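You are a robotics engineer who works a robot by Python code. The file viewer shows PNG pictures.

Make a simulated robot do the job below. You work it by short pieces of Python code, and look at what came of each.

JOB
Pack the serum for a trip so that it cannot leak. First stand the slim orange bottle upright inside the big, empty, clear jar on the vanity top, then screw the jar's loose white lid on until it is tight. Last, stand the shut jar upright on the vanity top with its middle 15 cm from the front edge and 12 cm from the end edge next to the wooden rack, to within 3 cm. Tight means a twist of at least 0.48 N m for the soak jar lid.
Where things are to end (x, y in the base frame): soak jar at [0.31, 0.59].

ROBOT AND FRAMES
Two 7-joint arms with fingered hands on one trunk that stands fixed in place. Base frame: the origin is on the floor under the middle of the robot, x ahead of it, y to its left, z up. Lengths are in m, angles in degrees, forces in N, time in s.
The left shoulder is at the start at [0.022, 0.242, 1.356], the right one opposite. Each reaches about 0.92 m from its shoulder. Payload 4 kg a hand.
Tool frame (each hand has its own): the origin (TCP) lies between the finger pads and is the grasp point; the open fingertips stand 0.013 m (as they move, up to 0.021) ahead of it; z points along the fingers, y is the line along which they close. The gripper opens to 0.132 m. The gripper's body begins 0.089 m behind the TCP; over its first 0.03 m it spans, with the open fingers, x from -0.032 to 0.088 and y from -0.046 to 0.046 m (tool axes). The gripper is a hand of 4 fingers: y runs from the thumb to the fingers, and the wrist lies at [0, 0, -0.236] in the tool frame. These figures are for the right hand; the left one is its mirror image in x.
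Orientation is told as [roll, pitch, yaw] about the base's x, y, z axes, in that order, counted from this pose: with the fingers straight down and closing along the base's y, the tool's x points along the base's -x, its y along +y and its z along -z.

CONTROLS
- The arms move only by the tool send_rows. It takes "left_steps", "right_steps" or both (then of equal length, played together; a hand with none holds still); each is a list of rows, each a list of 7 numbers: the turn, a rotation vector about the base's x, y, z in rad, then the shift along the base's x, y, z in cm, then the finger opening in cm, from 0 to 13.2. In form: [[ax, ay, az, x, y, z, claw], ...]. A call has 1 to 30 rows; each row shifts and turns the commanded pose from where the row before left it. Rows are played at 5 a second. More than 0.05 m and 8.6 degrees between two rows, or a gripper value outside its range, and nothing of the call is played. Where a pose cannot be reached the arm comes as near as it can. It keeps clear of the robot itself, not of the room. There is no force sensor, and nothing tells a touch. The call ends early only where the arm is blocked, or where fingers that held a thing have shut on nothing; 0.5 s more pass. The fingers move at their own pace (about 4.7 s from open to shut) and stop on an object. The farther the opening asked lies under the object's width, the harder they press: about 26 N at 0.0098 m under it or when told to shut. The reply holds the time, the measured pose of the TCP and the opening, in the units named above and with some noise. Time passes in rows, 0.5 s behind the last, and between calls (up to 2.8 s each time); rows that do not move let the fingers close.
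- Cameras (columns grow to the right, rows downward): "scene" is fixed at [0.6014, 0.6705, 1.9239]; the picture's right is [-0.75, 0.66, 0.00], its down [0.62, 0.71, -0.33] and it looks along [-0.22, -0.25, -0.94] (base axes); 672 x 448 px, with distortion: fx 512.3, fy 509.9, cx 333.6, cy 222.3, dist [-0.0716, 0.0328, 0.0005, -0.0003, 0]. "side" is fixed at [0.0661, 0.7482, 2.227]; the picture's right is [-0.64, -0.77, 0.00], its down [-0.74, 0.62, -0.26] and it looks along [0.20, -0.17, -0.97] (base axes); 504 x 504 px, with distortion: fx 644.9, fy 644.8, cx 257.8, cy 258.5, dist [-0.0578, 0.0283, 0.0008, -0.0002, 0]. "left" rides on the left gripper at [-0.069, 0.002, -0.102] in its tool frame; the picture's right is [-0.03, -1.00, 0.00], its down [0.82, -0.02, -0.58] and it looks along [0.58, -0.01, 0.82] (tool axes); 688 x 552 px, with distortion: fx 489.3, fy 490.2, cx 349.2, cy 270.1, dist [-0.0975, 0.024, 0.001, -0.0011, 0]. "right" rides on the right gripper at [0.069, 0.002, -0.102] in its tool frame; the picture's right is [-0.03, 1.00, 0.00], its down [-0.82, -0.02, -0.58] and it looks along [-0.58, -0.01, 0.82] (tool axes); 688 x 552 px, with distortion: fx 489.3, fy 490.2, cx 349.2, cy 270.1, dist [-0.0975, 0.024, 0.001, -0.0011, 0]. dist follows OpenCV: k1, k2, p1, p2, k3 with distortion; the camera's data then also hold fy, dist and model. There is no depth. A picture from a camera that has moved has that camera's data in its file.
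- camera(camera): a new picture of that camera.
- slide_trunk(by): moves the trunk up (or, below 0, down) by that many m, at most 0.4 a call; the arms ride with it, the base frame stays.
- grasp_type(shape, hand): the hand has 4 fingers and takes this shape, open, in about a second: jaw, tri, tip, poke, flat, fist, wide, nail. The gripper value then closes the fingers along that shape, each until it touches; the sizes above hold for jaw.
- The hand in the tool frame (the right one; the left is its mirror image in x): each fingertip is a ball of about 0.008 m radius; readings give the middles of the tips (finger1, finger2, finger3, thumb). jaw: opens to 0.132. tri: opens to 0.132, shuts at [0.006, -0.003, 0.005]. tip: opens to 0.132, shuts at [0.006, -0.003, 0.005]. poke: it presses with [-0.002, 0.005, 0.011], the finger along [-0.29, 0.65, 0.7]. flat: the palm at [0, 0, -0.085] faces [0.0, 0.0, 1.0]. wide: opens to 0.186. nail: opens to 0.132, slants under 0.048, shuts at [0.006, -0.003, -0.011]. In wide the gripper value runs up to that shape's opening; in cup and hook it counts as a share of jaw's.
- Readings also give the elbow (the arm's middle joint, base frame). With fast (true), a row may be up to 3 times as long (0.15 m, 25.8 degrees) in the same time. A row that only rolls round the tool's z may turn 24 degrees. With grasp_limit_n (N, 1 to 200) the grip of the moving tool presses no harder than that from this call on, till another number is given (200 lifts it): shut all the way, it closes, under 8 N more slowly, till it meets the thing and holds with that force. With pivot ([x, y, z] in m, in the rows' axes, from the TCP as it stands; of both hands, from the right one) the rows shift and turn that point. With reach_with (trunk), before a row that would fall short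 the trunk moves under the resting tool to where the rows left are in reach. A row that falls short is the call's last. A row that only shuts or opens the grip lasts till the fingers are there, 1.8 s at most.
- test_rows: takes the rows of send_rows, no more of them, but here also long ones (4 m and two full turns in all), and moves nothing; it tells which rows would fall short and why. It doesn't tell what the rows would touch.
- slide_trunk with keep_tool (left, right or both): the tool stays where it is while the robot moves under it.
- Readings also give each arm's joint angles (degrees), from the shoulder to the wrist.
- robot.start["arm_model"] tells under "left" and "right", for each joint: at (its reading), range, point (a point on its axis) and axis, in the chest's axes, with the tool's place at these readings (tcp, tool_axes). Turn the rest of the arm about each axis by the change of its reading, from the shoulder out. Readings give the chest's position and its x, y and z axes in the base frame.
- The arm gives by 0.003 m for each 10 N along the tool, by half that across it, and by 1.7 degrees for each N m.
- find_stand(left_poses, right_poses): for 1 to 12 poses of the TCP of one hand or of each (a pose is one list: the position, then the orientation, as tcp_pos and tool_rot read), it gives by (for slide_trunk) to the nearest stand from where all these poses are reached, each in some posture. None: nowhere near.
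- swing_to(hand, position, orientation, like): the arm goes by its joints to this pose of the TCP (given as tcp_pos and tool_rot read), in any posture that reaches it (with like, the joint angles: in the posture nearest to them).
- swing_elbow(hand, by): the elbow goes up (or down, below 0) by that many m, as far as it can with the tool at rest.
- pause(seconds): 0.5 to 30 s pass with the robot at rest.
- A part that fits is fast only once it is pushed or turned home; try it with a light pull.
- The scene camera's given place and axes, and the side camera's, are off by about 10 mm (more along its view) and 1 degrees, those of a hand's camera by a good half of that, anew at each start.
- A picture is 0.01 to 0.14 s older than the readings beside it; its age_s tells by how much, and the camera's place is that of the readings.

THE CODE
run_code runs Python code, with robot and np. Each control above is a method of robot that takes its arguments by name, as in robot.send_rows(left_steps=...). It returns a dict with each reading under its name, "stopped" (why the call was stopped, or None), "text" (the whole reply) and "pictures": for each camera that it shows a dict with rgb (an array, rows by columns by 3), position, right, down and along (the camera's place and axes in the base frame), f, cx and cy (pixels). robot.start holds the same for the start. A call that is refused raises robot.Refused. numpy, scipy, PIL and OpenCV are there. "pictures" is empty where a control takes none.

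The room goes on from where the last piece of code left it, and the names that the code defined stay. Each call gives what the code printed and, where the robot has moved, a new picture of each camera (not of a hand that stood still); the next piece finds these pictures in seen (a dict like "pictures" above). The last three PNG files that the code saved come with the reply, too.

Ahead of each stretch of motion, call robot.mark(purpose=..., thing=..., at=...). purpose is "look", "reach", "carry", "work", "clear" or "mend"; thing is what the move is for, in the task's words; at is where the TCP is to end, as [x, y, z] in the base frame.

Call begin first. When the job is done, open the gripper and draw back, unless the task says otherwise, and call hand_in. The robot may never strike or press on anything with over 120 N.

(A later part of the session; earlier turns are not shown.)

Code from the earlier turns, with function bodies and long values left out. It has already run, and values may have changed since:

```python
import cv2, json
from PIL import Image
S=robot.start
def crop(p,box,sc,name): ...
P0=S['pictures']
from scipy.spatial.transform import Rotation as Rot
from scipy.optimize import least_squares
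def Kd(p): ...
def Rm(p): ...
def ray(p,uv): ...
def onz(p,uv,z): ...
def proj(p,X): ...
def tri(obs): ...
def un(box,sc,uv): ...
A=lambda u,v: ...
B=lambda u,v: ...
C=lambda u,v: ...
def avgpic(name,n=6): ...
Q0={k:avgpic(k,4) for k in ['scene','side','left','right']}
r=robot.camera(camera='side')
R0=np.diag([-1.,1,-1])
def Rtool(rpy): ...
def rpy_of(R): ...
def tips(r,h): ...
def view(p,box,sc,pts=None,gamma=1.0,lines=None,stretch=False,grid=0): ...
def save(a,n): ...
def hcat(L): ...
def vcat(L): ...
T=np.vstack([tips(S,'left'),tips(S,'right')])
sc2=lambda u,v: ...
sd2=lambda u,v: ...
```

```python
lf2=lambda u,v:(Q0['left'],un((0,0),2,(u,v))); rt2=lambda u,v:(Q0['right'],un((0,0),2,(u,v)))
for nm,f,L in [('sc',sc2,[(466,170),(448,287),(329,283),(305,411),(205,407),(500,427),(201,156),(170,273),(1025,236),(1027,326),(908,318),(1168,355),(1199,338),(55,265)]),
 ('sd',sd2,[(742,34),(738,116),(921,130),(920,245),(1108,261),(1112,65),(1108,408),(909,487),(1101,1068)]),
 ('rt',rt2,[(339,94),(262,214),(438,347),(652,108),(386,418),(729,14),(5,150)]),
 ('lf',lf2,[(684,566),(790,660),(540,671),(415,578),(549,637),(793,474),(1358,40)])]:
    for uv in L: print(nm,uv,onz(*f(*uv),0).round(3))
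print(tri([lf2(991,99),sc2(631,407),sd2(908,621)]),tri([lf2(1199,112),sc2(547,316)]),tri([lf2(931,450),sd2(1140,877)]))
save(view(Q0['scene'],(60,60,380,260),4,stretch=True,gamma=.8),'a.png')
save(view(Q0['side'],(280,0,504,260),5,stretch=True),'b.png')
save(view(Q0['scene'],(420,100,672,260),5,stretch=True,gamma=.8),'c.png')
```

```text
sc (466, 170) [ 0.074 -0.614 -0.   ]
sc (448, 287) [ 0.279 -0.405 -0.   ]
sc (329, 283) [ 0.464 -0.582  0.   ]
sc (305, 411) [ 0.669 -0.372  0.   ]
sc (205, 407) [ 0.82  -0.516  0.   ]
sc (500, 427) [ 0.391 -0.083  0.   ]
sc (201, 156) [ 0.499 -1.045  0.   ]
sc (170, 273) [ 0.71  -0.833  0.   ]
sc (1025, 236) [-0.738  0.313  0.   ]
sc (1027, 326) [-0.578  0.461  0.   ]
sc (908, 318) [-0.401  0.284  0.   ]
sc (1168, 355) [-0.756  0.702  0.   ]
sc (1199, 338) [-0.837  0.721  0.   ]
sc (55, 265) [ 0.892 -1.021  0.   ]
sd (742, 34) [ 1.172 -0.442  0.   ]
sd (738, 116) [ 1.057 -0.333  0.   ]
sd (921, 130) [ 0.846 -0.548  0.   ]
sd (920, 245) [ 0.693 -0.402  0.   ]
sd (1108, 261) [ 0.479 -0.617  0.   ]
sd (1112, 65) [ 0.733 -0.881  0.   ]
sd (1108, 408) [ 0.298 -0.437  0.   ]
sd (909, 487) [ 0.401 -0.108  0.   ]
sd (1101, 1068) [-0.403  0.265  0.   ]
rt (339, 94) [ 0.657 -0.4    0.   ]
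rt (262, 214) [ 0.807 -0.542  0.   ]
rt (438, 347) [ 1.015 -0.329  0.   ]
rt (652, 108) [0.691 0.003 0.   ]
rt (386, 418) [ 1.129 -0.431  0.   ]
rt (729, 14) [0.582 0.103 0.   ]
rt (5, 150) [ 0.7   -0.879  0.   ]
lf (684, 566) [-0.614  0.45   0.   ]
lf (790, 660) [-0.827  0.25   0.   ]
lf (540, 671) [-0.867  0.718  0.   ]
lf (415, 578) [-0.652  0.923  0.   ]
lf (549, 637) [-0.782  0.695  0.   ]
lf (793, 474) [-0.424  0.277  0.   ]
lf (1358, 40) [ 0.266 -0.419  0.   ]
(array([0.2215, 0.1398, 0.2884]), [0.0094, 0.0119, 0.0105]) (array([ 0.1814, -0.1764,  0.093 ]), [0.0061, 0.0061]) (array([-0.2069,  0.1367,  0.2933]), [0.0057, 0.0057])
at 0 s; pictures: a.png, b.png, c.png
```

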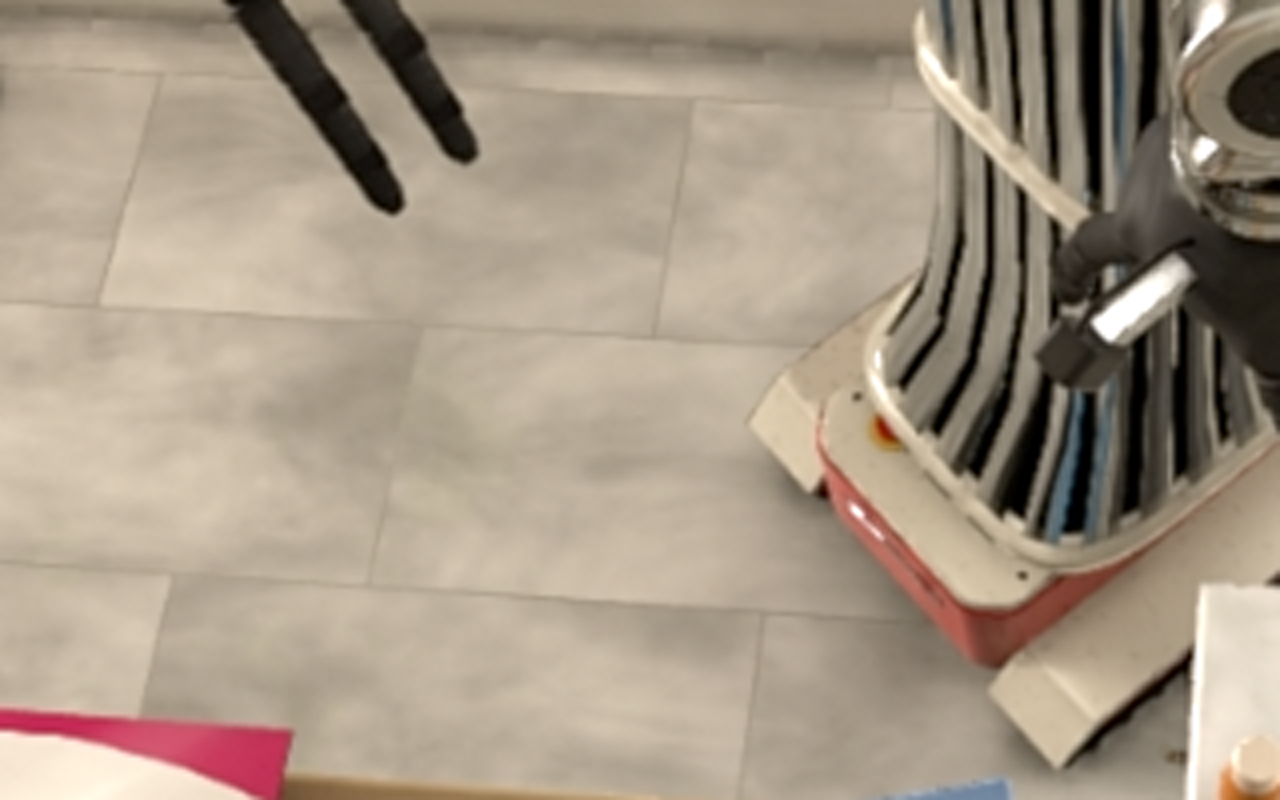

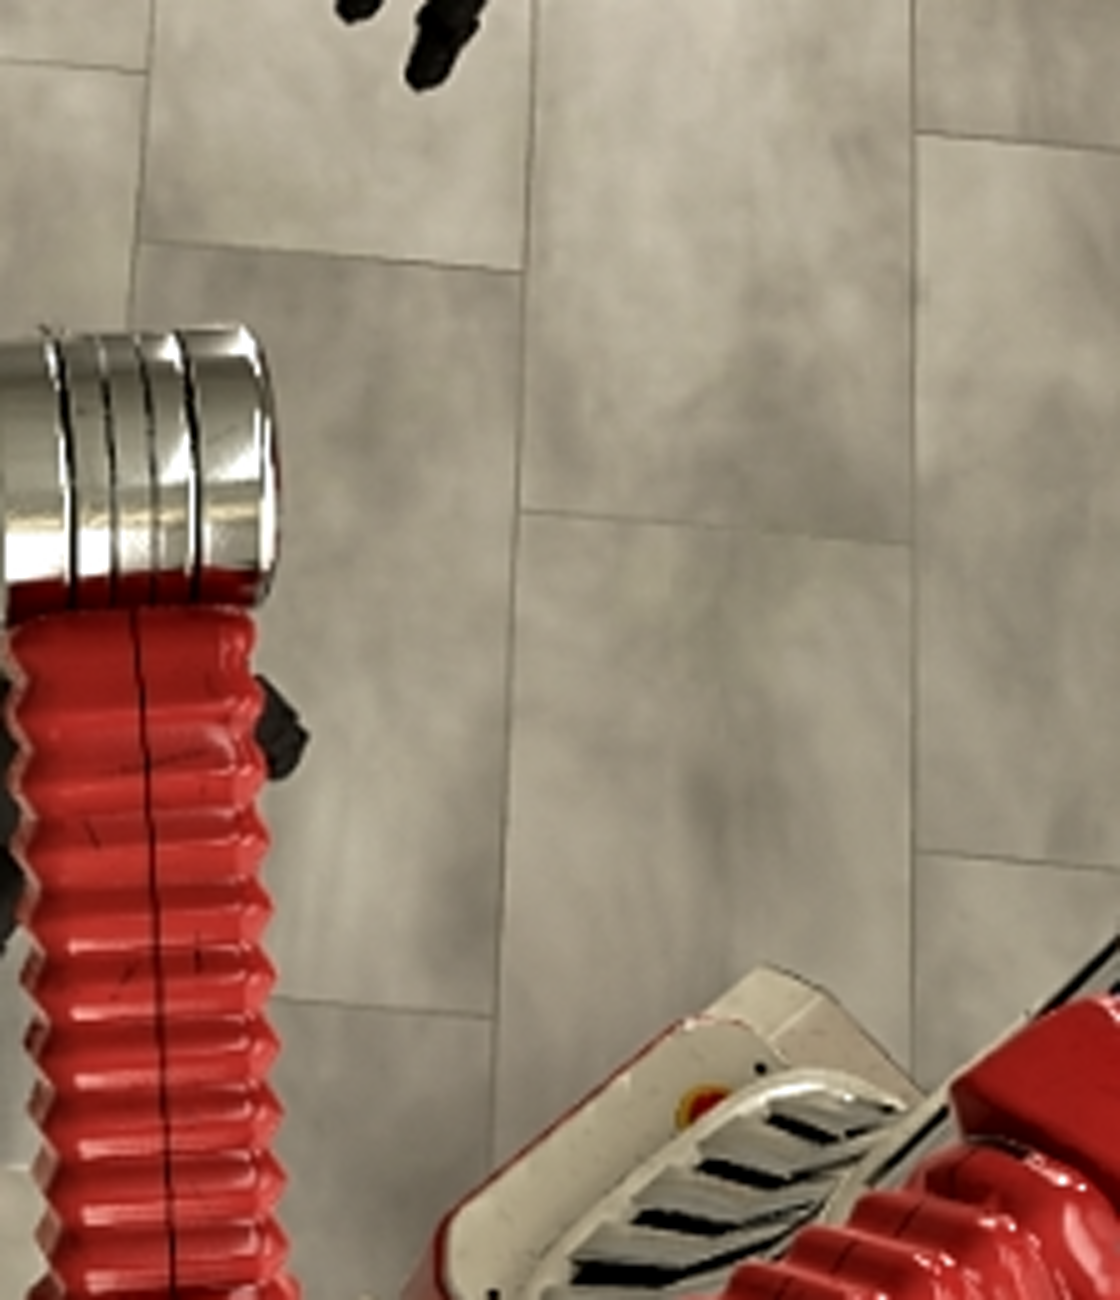

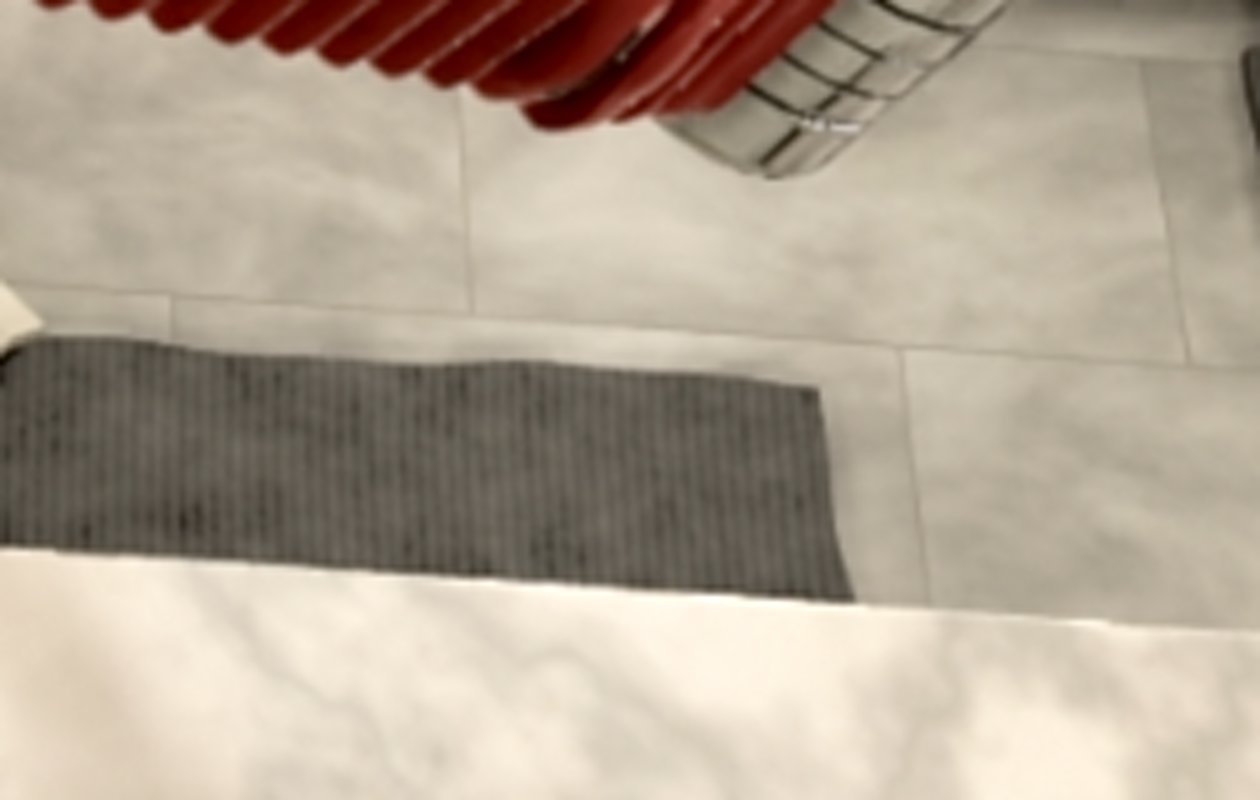

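```python
for k in Q0: Q0[k]['name']=k
def O(p,box,sc): return lambda u,v:(p,un(box,sc,(u,v)))
sa=O(Q0['scene'],(60,60),4); sb=O(Q0['side'],(280,0),5); sc_=O(Q0['scene'],(420,100),5)
A=O(Q0['scene'],(320,190),5);B=O(Q0['side'],(110,190),5);C=O(Q0['left'],(0,0),2.5)
F={ # name:(obs, z or None, sigma px)
't1':([sa(656,336),sb(914,849),lf2(1358,40)],0,.5),
't2':([sa(420,326),sb(913,545)],0,.5),
't3':([sa(370,584),sb(520,512),rt2(339,94)],0,.5),
't4':([sa(171,574),sb(524,272),rt2(262,214)],0,.5),
't5':([sa(764,614),sb(496,1017)],0,.5),
't6':([sa(100,307),sb(915,131),rt2(5,150)],0,.5),
't7':([sc_(472,314),lf2(684,566)],0,.5),
't8':([sc_(171,294),sd2(1101,1068),lf2(793,474)],0,.5),
't9':([sc_(902,347),lf2(540,671)],0,.5),
't10':([sb(148,72),rt2(386,418)],0,.5),
't11':([sb(139,240),rt2(438,347)],0,.5),
'mat':([sc_(820,388),lf2(549,637)],None,.7),
's1':([sa(1022,575),sb(493,1295),lf2(991,99)],None,.4),
's2':([sa(857,397),sb(761,1068),lf2(1199,112)],None,.4),
's3':([lf2(931,450),sd2(1140,877)],None,.4),
'rack':([sc2(738,541),sd2(230,130)],None,2),
'drain':([sc2(1133,706),sd2(403,1117)],None,.6),
'lip1':([sc2(921,850),sd2(222,760)],None,.7),
'lip2':([sc2(915,818),sd2(256,756)],None,.7),
'corner':([A(204,83),C(974,207)],None,1),
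'btop':([A(274,298),B(678,172),C(560,15)],None,1),
'lid':([A(330,678),B(384,311)],None,.7),
'jtop':([A(760,703),B(268,604)],None,1),
'stain':([A(478,555),B(490,472),C(305,35)],None,3),
}
G=[ # known points
(O(Q0['scene'],(370,160),8)(197,315),T[0],1),(O(Q0['scene'],(370,160),8)(343,196),T[1],1),
(O(Q0['scene'],(135,70),8)(657-480,315),T[5],1),(O(Q0['scene'],(135,70),8)(804-480,213),T[4],1),
(O(Q0['side'],(230,160),8)(157,246),T[0],1),(O(Q0['side'],(230,160),8)(277,372),T[1],1),
(O(Q0['side'],(330,0),8)(286,108),T[4],1),(O(Q0['side'],(330,0),8)(176,2),T[5],1.5)]
CORR={k:np.zeros(6) for k in Q0}
def cal(p,c=None):
    c=CORR[p['name']] if c is None else c
    R=Rm(p); u,s,vt=np.linalg.svd(R); R=u@vt
    q=dict(p); q['position']=np.array(p['position'])+R@c[:3]; R2=R@Rot.from_rotvec(c[3:]).as_matrix()
    q['right'],q['down'],q['along']=R2.T; return q
names=['scene','side','left','right']
def BA(F,G,extra=None,verbose=True):
    keys=list(F)
    x0=np.concatenate([CORR[n] for n in names]+[tri([(cal(p),uv) for p,uv in F[k][0]])[0] for k in keys])
    def res(x,rep=False):
        c={n:x[6*i:6*i+6] for i,n in enumerate(names)}; X=dict(zip(keys,x[24:].reshape(-1,3))); r=[]; cache={}
        def cp(p):
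            if id(p) not in cache: cache[id(p)]=cal(p,c[p['name']])
            return cache[id(p)]
        for n in names:
            s=np.array([.007,.007,.012,.012,.012,.012])*(1 if n in('scene','side') else .5); r+=list(c[n]/s)
        for k in keys:
            obs,z,sg=F[k]; e=np.concatenate([proj(cp(p),X[k])[0]-uv for p,uv in obs]); r+=list(e/sg)
            if z is not None: r.append((X[k][2]-z)/.002)
            if rep: print(k,X[k].round(4),e.round(1))
        for (p,uv),Xk,sg in G:
            e=proj(cp(p),Xk)[0]-uv; r+=list(e/sg)
            if rep: print('G',p['name'],e.round(1))
        if extra: r+=list(extra(X))
        return np.array(r)
    s=least_squares(res,x0,loss='soft_l1',f_scale=2,x_scale=.01)
    if verbose: res(s.x,True)
    sd=np.sqrt(np.diag(np.linalg.inv(s.jac.T@s.jac)))
    for i,n in enumerate(names):
        CORR[n]=s.x[6*i:6*i+6]; print(n,(CORR[n][:3]*1000).round(1),np.degrees(CORR[n][3:]).round(2),(sd[6*i:6*i+3]*1000).round(1))
    return dict(zip(keys,s.x[24:].reshape(-1,3))),dict(zip(keys,sd[24:].reshape(-1,3)))
X,SD=BA(F,G)
print(SD['btop'],SD['lid'])
```

```text
t1 [ 0.2661 -0.4314  0.0006] [-0.4  0.1  0.3  0.6 -0.  -0.2]
t2 [ 4.486e-01 -6.098e-01 -3.000e-04] [ 0.4 -0.1 -0.1 -0.4]
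t3 [ 6.611e-01 -3.942e-01 -1.000e-04] [-0.1  0.1 -0.1 -0.4  0.  -0.4]
t4 [ 8.113e-01 -5.377e-01  2.000e-04] [ 0.6  0.5 -0.3 -0.2 -0.6  0. ]
t5 [ 3.721e-01 -1.012e-01 -2.000e-04] [ 0.1 -0.2 -0.2 -0.1]
t6 [ 0.7032 -0.8698 -0.    ] [-0.4 -0.6  0.5  0.3  0.6  0.1]
t7 [-0.6172  0.4448 -0.    ] [-0.  -0.9 -0.4 -0.4]
t8 [-4.291e-01  2.681e-01 -2.000e-04] [-0.   0.6  0.1 -0.2  0.1  0.4]
t9 [-8.744e-01  7.124e-01 -2.000e-04] [-0.2  0.1 -0.1  0.2]
t10 [ 1.1333e+00 -4.2780e-01  3.0000e-04] [-0.5  0.2 -0.3 -0.1]
t11 [ 1.0206e+00 -3.2490e-01 -2.0000e-04] [0.5 0.2 0.2 0.3]
mat [-0.7961  0.6907 -0.0091] [-0.   0.1  0.   0.1]
s1 [0.2028 0.1175 0.2359] [ 0.1  0.2 -0.  -0.   0.2  0.1]
s2 [ 0.2026 -0.1211  0.2358] [-0.  -0.1 -0.   0.  -0.  -0. ]
s3 [-0.2373  0.1193  0.2436] [ 0.1  0.  -0.1  0. ]
rack [0.5146 0.6203 1.5437] [ 0.2  0.2  0.3 -0.2]
drain [0.1198 0.9522 0.7327] [-0. -0. -0.  0.]
lip1 [0.4455 0.8671 0.9033] [-0. -0. -0.  0.]
lip2 [0.4292 0.8423 0.9043] [-0. -0. -0.  0.]
corner [0.2866 0.4045 0.8963] [ 0. -0.  0. -0.]
btop [0.3653 0.5215 1.0311] [ 0.2  0.1 -0.2 -0.2  0.1  0. ]
lid [0.4257 0.633  0.9149] [-0.1 -0.1 -0.1  0.1]
jtop [0.3346 0.7464 1.0233] [ 0.1  0.1  0.1 -0.1]
stain [0.3454 0.6387 0.9082] [ 0.8  1.2  0.8 -1.   0.1  0.1]
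G scene [0.6 0.3]
G scene [-0.5  0.2]
G scene [-0.2 -0.4]
G scene [-0.4 -0.4]
G side [0.3 0. ]
G side [-0.1  0. ]
G side [-0.2  0.1]
G side [-0.2  0.1]
scene [  4.4   1.1 -21. ] [ 0.68 -0.04 -0.13] [2.7 2.7 2.8]
side [-2.2  0.1  6.6] [-0.59  0.42 -0.03] [3.5 3.3 4.1]
left [ 3.7  1.3 -6.9] [-0.09  0.12  0.08] [2.4 2.1 2.4]
right [-0.7 -0.4  2. ] [-0.21  0.14  0.21] [3.2 3.3 4.8]
[0.00160378 0.00174396 0.00460872] [0.00178988 0.00188039 0.00543603]
at 0 s; pictures: none, as the robot has not moved
```

```python
TIPOBS=[(lf2(90,368),'left',[-.018,.074,.005]),(lf2(169,600),'left',[.018,.074,.005]),(lf2(1174,622),'left',[.018,-.074,.005]),(lf2(1258,396),'left',[-.018,-.074,.005]),
(rt2(134,404),'right',[.018,-.074,.005]),(rt2(220,617),'right',[-.018,-.074,.005]),(rt2(1177,594),'right',[-.018,.074,.005]),(rt2(1246,375),'right',[.018,.074,.005])]
CAMT={'left':np.array([-.069,.002,-.102]),'right':np.array([.069,.002,-.102])}
def BA(F,G,extra=None,verbose=True):
    keys=list(F)
    x0=np.concatenate([CORR[n] for n in names]+[np.zeros(3)]+[tri([(cal(p),uv) for p,uv in F[k][0]])[0] for k in keys])
    def res(x,rep=False):
        c={n:x[6*i:6*i+6] for i,n in enumerate(names)}; X=dict(zip(keys,x[27:].reshape(-1,3))); r=[]; cache={}; d=x[24:27]
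        def cp(p):
            if id(p) not in cache: cache[id(p)]=cal(p,c[p['name']])
            return cache[id(p)]
        for n in names:
            s=np.array([.007,.007,.012,.012,.012,.012])*(1 if n in('scene','side') else .5); r+=list(c[n]/s)
        for k in keys:
            obs,z,sg=F[k]; e=np.concatenate([proj(cp(p),X[k])[0]-uv for p,uv in obs]); r+=list(e/sg)
            if z is not None: r.append((X[k][2]-z)/.002)
            if rep and (verbose is True or k in verbose): print(k,X[k].round(4),e.round(1))
        for (p,uv),Xk,sg in G:
            e=proj(cp(p),Xk)[0]-uv; r+=list(e/sg)
            if rep and verbose is True: print('G',p['name'],e.round(1))
        for (p,uv),h,t in TIPOBS:
            t=np.array(t)+[0,np.sign(t[1])*d[1],d[2]]
            e=proj(cp(p),p['position']+R0@(t-CAMT[h]))[0]-uv; r+=list(e/2)
            if rep and verbose is True: print('tip',h,e.round(1))
        r+=list(d/.002)
        if rep: print('d',d)
        if extra: r+=list(extra(X))
        return np.array(r)
    s=least_squares(res,x0,loss='soft_l1',f_scale=2,x_scale=.01)
    if verbose: res(s.x,True)
    sd=np.sqrt(np.diag(np.linalg.inv(s.jac.T@s.jac)))
    for i,n in enumerate(names):
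        CORR[n]=s.x[6*i:6*i+6]; print(n,(CORR[n][:3]*1000).round(1),np.degrees(CORR[n][3:]).round(2),(sd[6*i:6*i+3]*1000).round(1))
    return dict(zip(keys,s.x[27:].reshape(-1,3))),dict(zip(keys,sd[27:].reshape(-1,3)))
np.set_printoptions(suppress=True,linewidth=160)
ex=lambda X:[(X['s1'][2]-X['s3'][2])/.002,(X['s1'][2]-X['s2'][2])/.002,(X['s1'][1]+X['s2'][1])/.002,(X['s1'][1]-X['s3'][1])/.002]
X,SD=BA(F,G,ex)
save(hcat([view(Q0['scene'],(425,290,510,375),8,stretch=True),view(Q0['side'],(125,275,210,360),8,stretch=True)]),'a.png')
save(hcat([view(Q0['scene'],(350,235,395,285),14),view(Q0['side'],(225,208,270,258),14)]),'b.png')
save(hcat([view(Q0['scene'],(355,292,420,360),10),view(Q0['side'],(153,220,220,288),10)]),'c.png')
```

```text
t1 [ 0.2653 -0.4304  0.0006] [-0.2  0.1  0.4  0.8  0.1 -0.3]
t2 [ 0.4482 -0.6089 -0.0003] [ 0.4 -0.  -0.1 -0.4]
t3 [ 0.6597 -0.3929 -0.    ] [ 0.   0.1 -0.  -0.2 -0.  -0.2]
t4 [ 0.8105 -0.5366  0.0002] [ 0.6  0.5 -0.3 -0.2 -0.5  0. ]
t5 [ 0.3715 -0.1008 -0.0002] [ 0.1 -0.2 -0.2 -0.1]
t6 [ 0.7023 -0.8694 -0.0001] [-0.5 -0.8  0.8  0.2  0.9  0.1]
t7 [-0.6171  0.4434 -0.0002] [-0.2 -0.9 -0.6 -0.3]
t8 [-0.4295  0.2673 -0.0004] [-0.1  0.6  0.2 -0.3 -0.1  0.5]
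t9 [-0.8743  0.7102 -0.0004] [-0.5  0.1 -0.3  0.5]
t10 [ 1.1337 -0.4258  0.0004] [-0.7  0.  -0.4 -0.3]
t11 [ 1.0205 -0.3228 -0.0001] [0.3 0.2 0.1 0.2]
mat [-0.8062  0.6899 -0.0222] [-0.   0.1  0.1  0.1]
s1 [0.2024 0.1187 0.2393] [ 0.3  0.1 -0.1 -0.1  0.2  0. ]
s2 [ 0.2023 -0.1188  0.2391] [ 0.2 -0.  -0.2  0.1  0.2 -0. ]
s3 [-0.2385  0.1181  0.2399] [ 0.1 -0.1 -0.   0.2]
rack [0.5141 0.6201 1.5435] [ 0.1  0.2  0.2 -0.2]
drain [0.119  0.9516 0.7326] [ 0.   0.1  0.1 -0. ]
lip1 [0.4446 0.8666 0.9036] [ 0.   0.   0.1 -0. ]
lip2 [0.4284 0.8419 0.9045] [ 0.   0.   0.1 -0. ]
corner [0.2868 0.4054 0.8996] [ 0.2 -0.1  0.  -0.1]
btop [0.364  0.521  1.0306] [ 0.4 -0.3  0.2  0.1 -0.  -0.2]
lid [0.425  0.6328 0.9153] [-0. -0. -0.  0.]
jtop [0.334  0.7459 1.0233] [ 0.1  0.2  0.2 -0.1]
stain [0.3439 0.6378 0.906 ] [ 0.7  1.   1.5 -0.6 -0.1 -0.1]
G scene [0.5 0.4]
G scene [-0.5  0.3]
G scene [-0.6 -0.6]
G scene [-0.9 -0.6]
G side [ 0. -0.]
G side [-0.3 -0. ]
G side [-0.2 -0.1]
G side [-0.2 -0.1]
tip left [-0.   1.8]
tip left [ 0.6 -0.1]
tip left [-0.4 -2.2]
tip left [-0.2  0.3]
tip right [0.5 0.4]
tip right [-1.4 -0.4]
tip right [ 0.5 -0.6]
tip right [0.3 0.5]
d [-0.         -0.0012231  -0.00134509]
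scene [  4.6   1.  -19.3] [ 0.69 -0.03 -0.17] [2.3 2.1 2.5]
side [-1.5 -0.6  7.2] [-0.63  0.41 -0.07] [2.7 2.9 3.8]
left [ 2.7 -0.1 -1.9] [-0.12  0.22  0.08] [0.4 1.1 1.6]
right [-0.2 -0.2 -8.2] [-0.28  0.31  0.21] [0.5 1.1 1.7]
at 0 s; pictures: a.png, b.png, c.png
```

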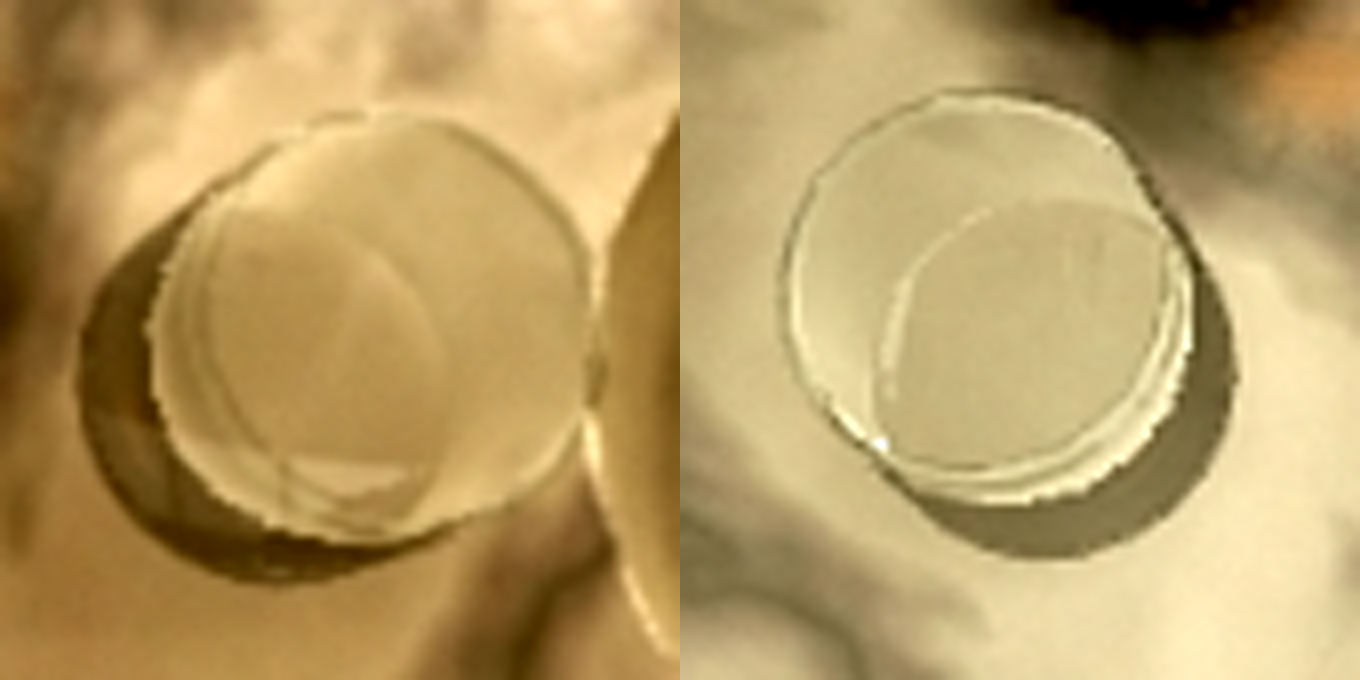

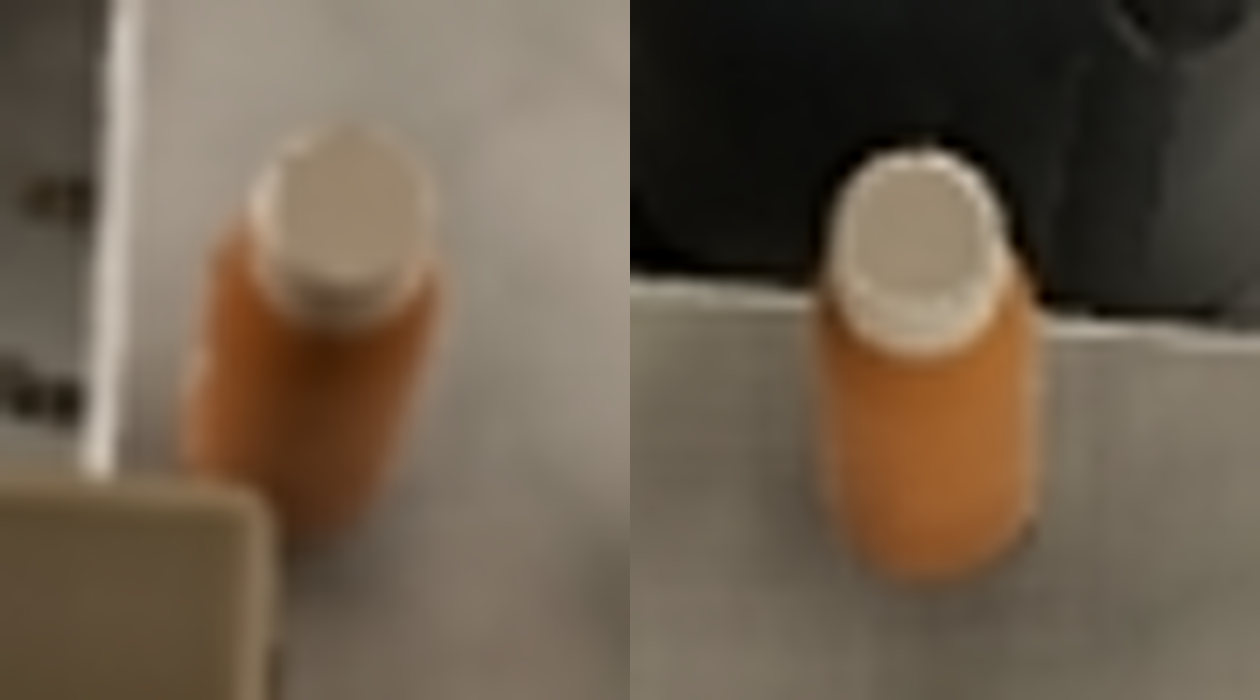

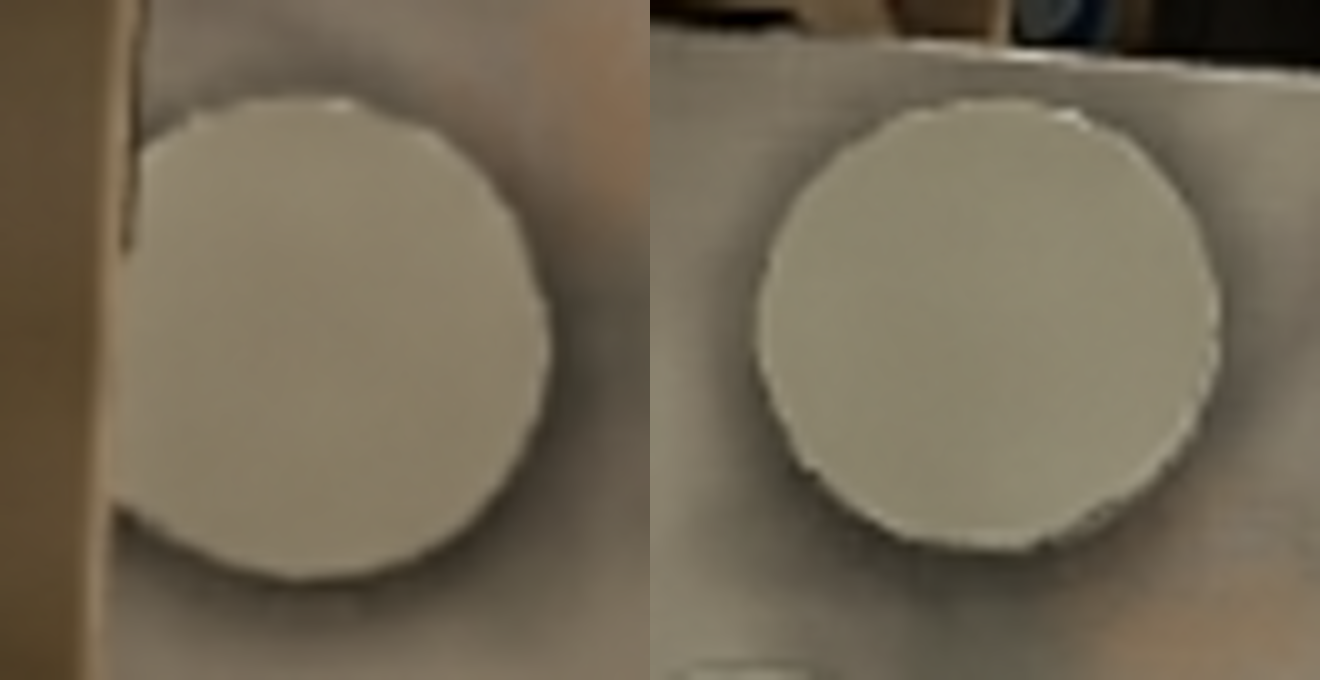

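```python
def circ(c,r,n=120):
    t=np.linspace(0,2*np.pi,n,endpoint=False); return np.array(c)+r*np.stack([np.cos(t),np.sin(t),0*t],1)
def fitc(obs,x0,z=None,r=None):
    obs=[(cal(p),uv) for p,uv in obs]
    def res(x):
        e=[np.linalg.norm(onz(p,uv,x[2])[:2]-x[:2])-x[3] for p,uv in obs]
        if z is not None: e.append((x[2]-z)*30)
        if r is not None: e.append((x[3]-r)*30)
        return e
    s=least_squares(res,x0); return s.x.round(4),(np.array(res(s.x))*1000).round(1)
a=O(Q0['scene'],(425,290),8); b0=O(Q0['side'],(125,275),8); b=lambda u,v:b0(u-680,v)
print('rim',fitc([a(400,112),a(480,140),a(545,200),a(588,290),a(575,410),a(520,485),a(205,320),a(225,410),a(285,480),a(215,230),b(985,90),b(880,115),b(810,190),b(783,290),b(810,380),b(1080,110),b(960,480),b(1070,455),b(1150,370),b(1172,280)],[.33,.74,1.03,.045]))
print('base',fitc([a(78,380),a(100,470),a(170,552),a(270,585),a(350,572),a(95,300),b(1238,370),b(1215,460),b(1150,530),b(1050,560),b(960,537),b(1222,300)],[.33,.74,.9,.045]))
print('shoulder',fitc([a(150,340),a(165,430),a(215,495),a(290,535),a(360,545),a(163,270),b(1193,300),b(1180,380),b(1130,455),b(1060,497),b(980,505)],[.33,.74,.9,.045]))
a=O(Q0['scene'],(355,292),10); b1=O(Q0['side'],(153,220),10); b=lambda u,v:b1(u-650,v)
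print('lid',fitc([a(310,95),a(190,120),a(440,135),a(515,220),a(553,340),a(520,460),a(430,550),a(310,581),a(200,558),a(120,500),b(990,97),b(870,130),b(790,210),b(757,330),b(800,455),b(900,530),b(1000,548),b(1110,505),b(1190,430),b(1221,320),b(1190,205),b(1110,130)],[.42,.63,.92,.045]))
a=O(Q0['scene'],(350,235),14); b2=O(Q0['side'],(225,208),14); b=lambda u,v:b2(u-630,v)
ct=lambda L:tri([(cal(p),uv) for p,uv in L])
print('btop',ct([a(350,205),b(917,228)]),ct([a(350,205),b(917,228),lf2(448,12)]))
print('bbase',fitc([b(828,490),b(860,555),b(925,587),b(1000,555),b(1033,490),a(325,545),a(375,500)],[.36,.52,.9,.016],z=.898))
for uv in [sc2(722,413),sc2(1000,430),sc2(1340,452),sc2(715,535),sd2(140,512),sd2(430,538),sd2(680,561),sd2(726,880),sd2(703,1200),lf2(779,165),lf2(395,535),lf2(200,725),lf2(625,0)]:
    print(uv[0]['name'],onz(cal(uv[0]),uv[1],.898).round(4))
```

```text
rim (array([0.3334, 0.7467, 1.0378, 0.0448]), array([ 1.3,  0.3, -1.1, -1.6, -2.3, -1.4, -2. , -0.4, -0.2, -1. ,  0. ,  1.4,  1. ,  1.2,  0.6,  0.8,  2. ,  1.6,  0.2, -0.5]))
base (array([0.3319, 0.7477, 0.9043, 0.0475]), array([-0. , -0.3,  0.1, -0.1,  0.2,  0.4,  0.1,  0. ,  0.1,  0. , -0.2, -0.3]))
shoulder (array([0.3332, 0.7475, 0.9775, 0.0437]), array([-0.4,  0.6,  0.2, -0.6, -0.3,  0.3,  0.3, -0.6, -0.4,  0.2,  0.7]))
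lid (array([0.4256, 0.6321, 0.9153, 0.0487]), array([-0. ,  0.1,  0.7, -0.1,  0.6, -0.2, -0.5, -0.4,  0.3,  1. , -0.1,  0.2, -0. , -0.1, -0.2, -0.2,  0.6, -0.8,  0.1, -0.1, -0.2, -0.7]))
btop (array([0.3648, 0.5212, 1.0311]), [0.0001, 0.0001]) (array([0.3645, 0.5211, 1.031 ]), [0.0003, 0.0004, 0.0006])
bbase (array([0.3648, 0.5206, 0.898 , 0.0154]), array([ 0.3, -0.2,  0.4, -0.4,  0.1, -0.5,  0.1,  0. ]))
scene [0.2863 0.4055 0.898 ]
scene [0.0686 0.6202 0.898 ]
scene [-0.203   0.8894  0.898 ]
scene [0.3844 0.5036 0.898 ]
side [0.6758 0.7909 0.898 ]
side [0.4887 0.6051 0.898 ]
side [0.3294 0.4473 0.898 ]
side [0.09  0.6   0.898]
side [-0.0933  0.7826  0.898 ]
left [0.2866 0.4053 0.898 ]
left [0.0744 0.6127 0.898 ]
left [-0.0879  0.7743  0.898 ]
left [0.3543 0.4752 0.898 ]
at 0 s; pictures: none, as the robot has not moved
```

```python
AM=S['arm_model']
def FK(h,q,r=S):
    m=AM[h]; Rc=np.array(r['chest axes']).T; pc=np.array(r['chest position'])
    Rr=np.eye(3); t=np.zeros(3); pts=[]
    for i in range(7):
        p=np.array(m['point'][i]); a=np.array(m['axis'][i]); a=a/np.linalg.norm(a)
        pts.append(pc+Rc@(Rr@p+t))
        Ri=Rot.from_rotvec(a*np.radians(q[i]-m['at'][i])).as_matrix()
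        t=t+Rr@(p-Ri@p); Rr=Rr@Ri
    return pc+Rc@(Rr@np.array(m['tcp'])+t),Rc@Rr@np.array(m['tool_axes']).T,np.array(pts)
def IK(h,p,R,q0,r=S):
    rg=np.array(AM[h]['range']); q0=np.clip(q0,rg[:,0]+1,rg[:,1]-1)
    def f(q):
        a,b,_=FK(h,q,r); return np.r_[(a-p)*1000,Rot.from_matrix(b@R.T).as_rotvec()*200,(q-q0)*.01]
    s=least_squares(f,q0,bounds=(rg[:,0],rg[:,1])); return s.x.round(1),round(float(np.linalg.norm(s.fun[:6])),2),FK(h,s.x,r)[2][3].round(3)
print(FK('left',S['left_joint angles'])[0])
def Rside(head,down=0): return Rtool([0,-90+down,head])
print(Rside(45).round(2))
q=np.array(S['left_joint angles'])
for p,R in [([.365,.521,1.02],Rtool([0,0,45])),([.365,.521,1.19],Rtool([0,0,45])),([.3325,.747,1.19],Rtool([0,0,90])),([.3325,.747,1.03],Rtool([0,0,90])),([.4256,.632,.912],Rtool([0,0,160])),([.3325,.747,1.04],Rtool([0,0,160])),([.3325,.747,1.04],Rtool([0,0,45])),([.27,.68,.97],Rside(45)),([.3325,.747,.965],Rside(45)),([.31,.59,.965],Rside(35)),([.38,.25,1.0],Rside(-20)),([.40,.25,1.0],Rside(-45))]:
    q,e,el=IK('left',np.array(p),R,q); print(p,q,e,el)
q=np.array(S['right_joint angles'])
for p in [[.38,.25,1.08],[.42,.2,1.08],[.34,.33,1.08]]:
    print(p,IK('right',np.array(p),Rtool([0,0,0]),q))
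print(robot.find_stand(right_poses=[[.3325,.747,.965,0,-90,80]])['text'])
print(robot.find_stand(right_poses=[[.31,.59,.965,0,-90,80]])['text'])
print(robot.find_stand(right_poses=[[.29,.48,.965,0,-90,85]])['text'])
save(hcat([view(cal(Q0['scene']),(60,0,200,130),5,T,.6),view(cal(Q0['scene']),(300,0,440,220),4,T,.6)]),'a.png')
save(view(cal(Q0['side']),(220,50,360,220),5,T,.6),'b.png')
```

```text
[0.33055398 0.44759906 1.25731445]
[[-0.   -0.71  0.71]
 [-0.    0.71  0.71]
 [-1.    0.   -0.  ]]
[0.365, 0.521, 1.02] [ 28.7  88.7 -43.6 107.6 -95.9  75.7 -25.9] 0.0 [0.057 0.595 1.34 ]
[0.365, 0.521, 1.19] [ 42.   90.3 -30.  108.8 -86.  100.8 -26. ] 0.0 [0.052 0.596 1.363]
[0.3325, 0.747, 1.19] [ 41.4  91.6 -30.1  68.8 -92.8 100.5 -22.4] 0.0 [0.047 0.596 1.369]
[0.3325, 0.747, 1.03] [ 28.   90.  -43.5  67.9 -83.8  75.1 -22.9] 0.0 [0.053 0.596 1.347]
[0.4256, 0.632, 0.912] [  33.4   69.5  -45.7   68.4 -102.3   73.8   63.3] 0.0 [0.12  0.566 1.246]
[0.3325, 0.747, 1.04] [ 32.6  90.6 -47.1  68.4 -83.9  76.3  47.3] 0.0 [0.051 0.596 1.351]
[0.3325, 0.747, 1.04] [ 32.7  90.6 -47.2  68.4 -83.9  76.3 -67.7] 0.01 [0.051 0.596 1.351]
[0.27, 0.68, 0.97] [  -8.2   82.3  -67.3  101.7  -46.4  -93.3 -113.5] 0.01 [0.023 0.589 1.279]
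[0.3325, 0.747, 0.965] [  -1.7   79.8  -63.7   87.2  -45.8  -77.9 -112. ] 0.0 [0.033 0.585 1.265]
[0.31, 0.59, 0.965] [  -5.6   77.9  -67.5  107.1  -56.3  -92.5 -123.2] 0.0 [0.024 0.582 1.252]
[0.38, 0.25, 1.0] [   7.8   69.4  -74.3  120.8  -89.7  -56.5 -137.9] 0.0 [0.051 0.563 1.205]
[0.4, 0.25, 1.0] [  24.2   74.2  -81.9  108.4 -124.6  -44.4  -96.3] 0.0 [0.078 0.574 1.242]
[0.38, 0.25, 1.08] (array([ 84.1, -23. , -89.8,  64.4,  83.5, -89.7,  -2.6]), 0.84, array([ 0.334, -0.076,  1.321]))
[0.42, 0.2, 1.08] (array([  72.9,  -16.5,  -75.2,   68.9,   66.6, -101.6,   -9.2]), 0.0, array([ 0.34 , -0.114,  1.263]))
[0.34, 0.33, 1.08] (array([ 82.7, -23. , -90. ,  71.5,  81.1, -79.7,   4.5]), 50.67, array([ 0.333, -0.076,  1.313]))
by: None
by: None
by: None
at 0 s; pictures: scene, side, a.png, b.png
```

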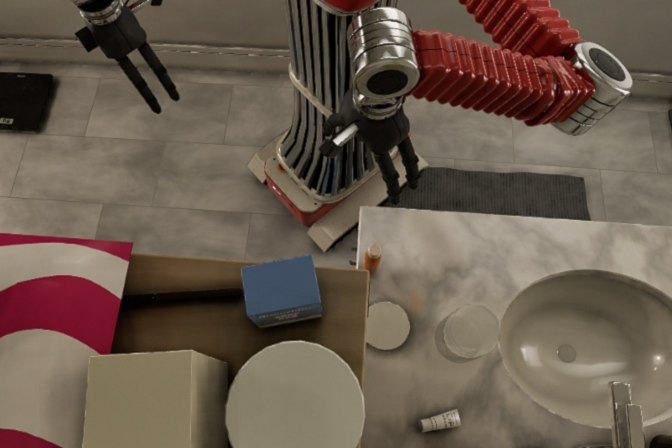

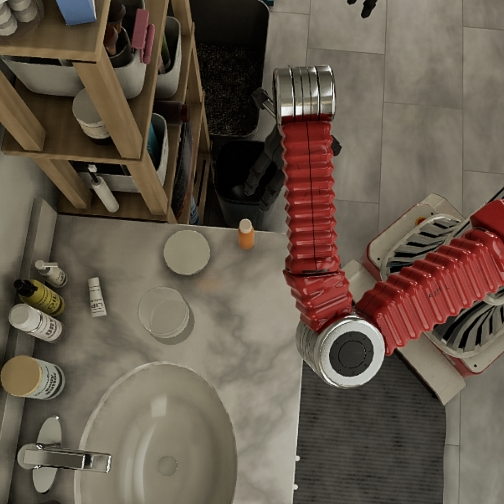

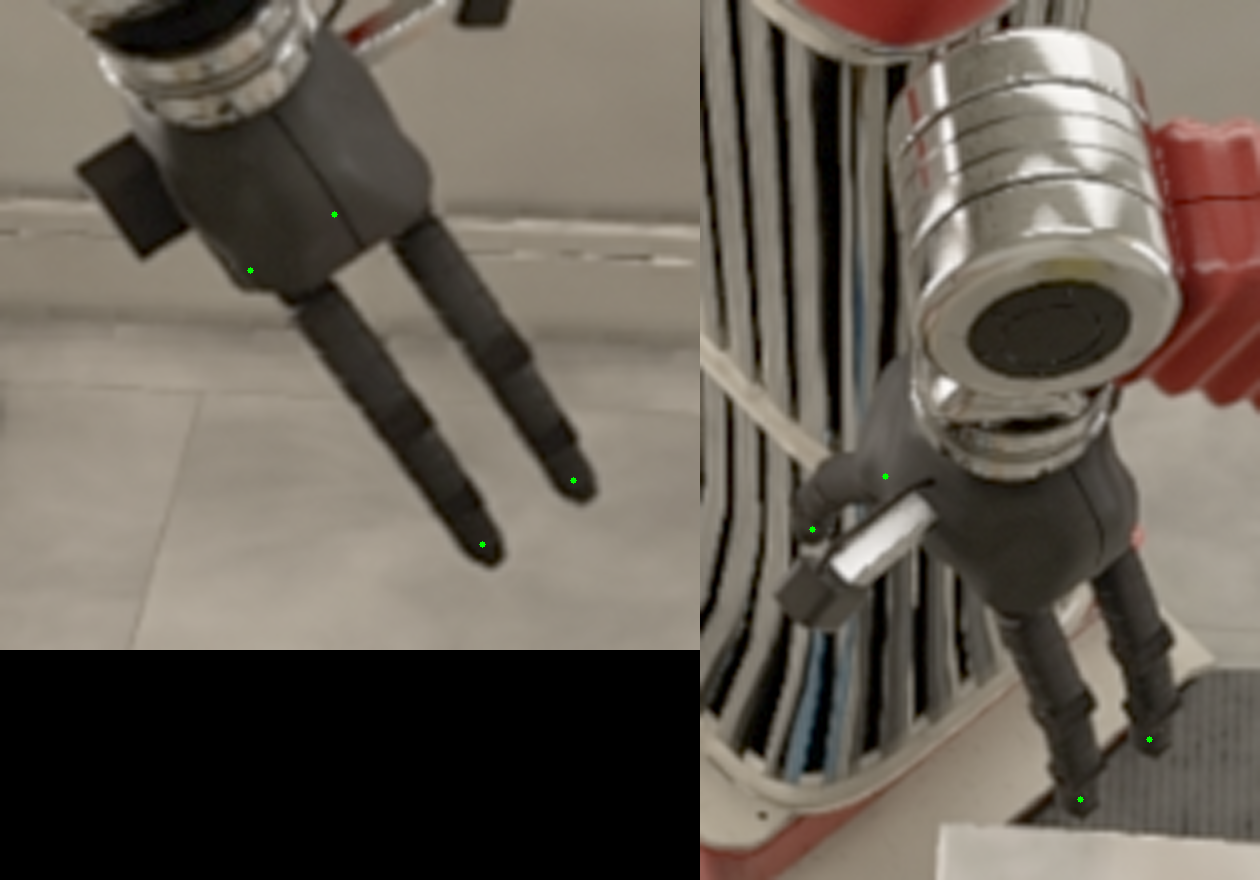

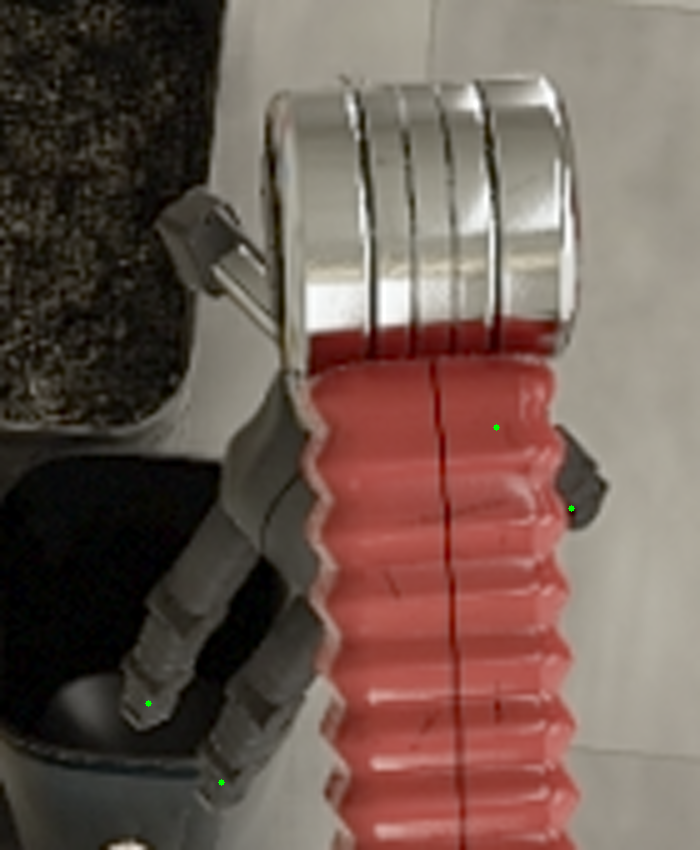

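```python
from scipy.interpolate import BSpline
from scipy.spatial.transform import Slerp
CMD={h:dict(p=np.array(S[h+'_tcp_pos']),R=Rtool([0,0,0]),g=.132) for h in('left','right')}
def ease(n,k=.35):
    t=(np.arange(n)+.5)/n; v=np.sin(np.pi/2*np.clip(np.minimum(t,1-t)/k,0,1))**1.5; return np.cumsum(v)/v.sum()
def curve(P):
    P=np.array(P,float); k=min(2,len(P)-1)
    kn=np.r_[[0]*k,np.linspace(0,1,len(P)-k+1),[1]*k]; D=BSpline(kn,P,k)(np.linspace(0,1,400))
    L=np.r_[0,np.cumsum(np.linalg.norm(np.diff(D,axis=0),axis=1)+1e-12)]; L/=L[-1]
    return lambda s:np.array([np.interp(s,L,D[:,i]) for i in range(3)])
def sub(s,w):
    u=np.clip((s-w[0])/(w[1]-w[0]),0,1); return u if w==(0,1) else .5*u+.5*u*u*(3-2*u)
def path(h,P,R=None,g=None,n=10,rw=(0,1),gw=(0,1),c=None,k=.35):
    c=c or CMD[h]; f=curve([c['p']]+list(P)); R=c['R'] if R is None else R; g=c['g'] if g is None else g
    rv=Rot.from_matrix(R@c['R'].T).as_rotvec()
    return [dict(p=f(s),R=Rot.from_rotvec(rv*sub(s,rw)).as_matrix()@c['R'],g=c['g']+(g-c['g'])*sub(s,gw)) for s in ease(n,k)]
def rows(h,L):
    c=CMD[h]; out=[]
    for d in L:
        out.append([float(v) for v in np.r_[Rot.from_matrix(d['R']@c['R'].T).as_rotvec(),(d['p']-c['p'])*100,min(d['g']*100,13.2)]]); c=d
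    return out
LOG=[]
def show(r,hs=('left',)):
    print('t',r['time'],'stopped',r['stopped'],'chest',r['chest position'])
    for h in hs:
        print(h,r[h+'_tcp_pos'],r[h+'_tool_rot'],'gap',r[h+'_finger_gap'],'q',r[h+'_joint angles'],'elbow',r[h+'_elbow'])
        print('  err mm',((np.array(r[h+'_tcp_pos'])-CMD[h]['p'])*1000).round(1),'deg',np.degrees(Rot.from_matrix(Rtool(r[h+'_tool_rot'])@CMD[h]['R'].T).as_rotvec()).round(2),'tips',r[h+'_fingertips'])
def go(left=None,right=None,**kw):
    D={h:L for h,L in(('left',left),('right',right)) if L}
    r=robot.send_rows(**{h+'_steps':rows(h,L) for h,L in D.items()},**kw)
    for h,L in D.items(): CMD[h]=dict(L[-1])
    LOG.append(r); show(r,tuple(D))
    if r['stopped']: print(r['text'])
    return r
def snap(ks=('left','scene','side'),n=3):
    Q={}
    for k in ks: Q[k]=avgpic(k,n); Q[k]['name']=k
    return Q
BOT=np.array([.3647,.5210,1.031]); JAR=np.array([.3325,.7472]); LID=np.array([.4256,.6321,.9153]); ZT=.899
TRI=np.array([-.006,-.003,0])
R1=Rtool([0,0,45]); p1=np.r_[BOT[:2],1.075]-R1@TRI
robot.mark(purpose='reach',thing='slim orange bottle',at=[float(p1[0]),float(p1[1]),1.024])
r=robot.grasp_type(shape='tri',hand='left'); print(r['left_fingertips'])
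r=go(left=path('left',[p1+[0,0,.09],p1],R1,.045,n=13))
print(r['text'])
Q1=snap()
save(view(cal(Q1['left']),(0,0,688,552),2,[BOT],lines=[circ(BOT,.011),circ(np.r_[BOT[:2],ZT],.0154)]),'a.png')
```

```text
[[-0.0176, 0.0744, 0.0054], [0.0178, 0.0737, 0.0047], [0.0183, -0.0741, 0.005], [-0.0187, -0.0745, 0.0047]]
t 4.6 stopped None chest [0.004, 0.0, 1.3542]
left [0.3578, 0.5178, 1.0761] [-0.1, 0.1, 45.1] gap 0.0452 q [32.3, 93.1, -40.8, 111.3, -90.8, 80.7, -25.5] elbow [0.0422, 0.5942, 1.3669]
  err mm [-0.5 -1.1  1.1] deg [-0.14 -0.    0.1 ] tips [[-0.0182, 0.0309, 0.005], [0.0186, 0.0307, 0.0043], [0.0185, -0.0292, 0.0049], [-0.0177, -0.031, 0.0055]]
time: 4.6
left_tcp_pos: [0.3578, 0.5178, 1.0761]
left_tool_rot: [-0.1, 0.1, 45.1]
left_finger_gap: 0.0452
left_shape: tri
left_fingertips: [[-0.0182, 0.0309, 0.005], [0.0186, 0.0307, 0.0043], [0.0185, -0.0292, 0.0049], [-0.0177, -0.031, 0.0055]]
left_joint angles: [32.3, 93.1, -40.8, 111.3, -90.8, 80.7, -25.5]
left_elbow: [0.0422, 0.5942, 1.3669]
right_tcp_pos: [0.5039, 0.0656, 1.2264]
right_tool_rot: [0.1, 0.1, 0.0]
right_finger_gap: 0.1319
right_shape: jaw
right_fingertips: [[0.0185, 0.0741, 0.0048], [-0.0182, 0.0741, 0.0055], [-0.0175, -0.0735, 0.0048], [0.0176, -0.0745, 0.0052]]
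right_joint angles: [85.3, -1.2, -63.1, 73.6, 76.4, -114.1, -19.4]
right_elbow: [0.3725, -0.2087, 1.3373]
left joints allow a turn about the tool's z of: [140.0, -190.0]
trunk travel left (down, up): [-0.582, 0.174]
chest position: [0.004, 0.0, 1.3542]
chest axes: [[1.0, -0.0002, -0.0097], [0.0002, 1.0, -0.0001], [0.0097, 0.0001, 1.0]]
at 5 s; pictures: scene, left, side, a.png
```

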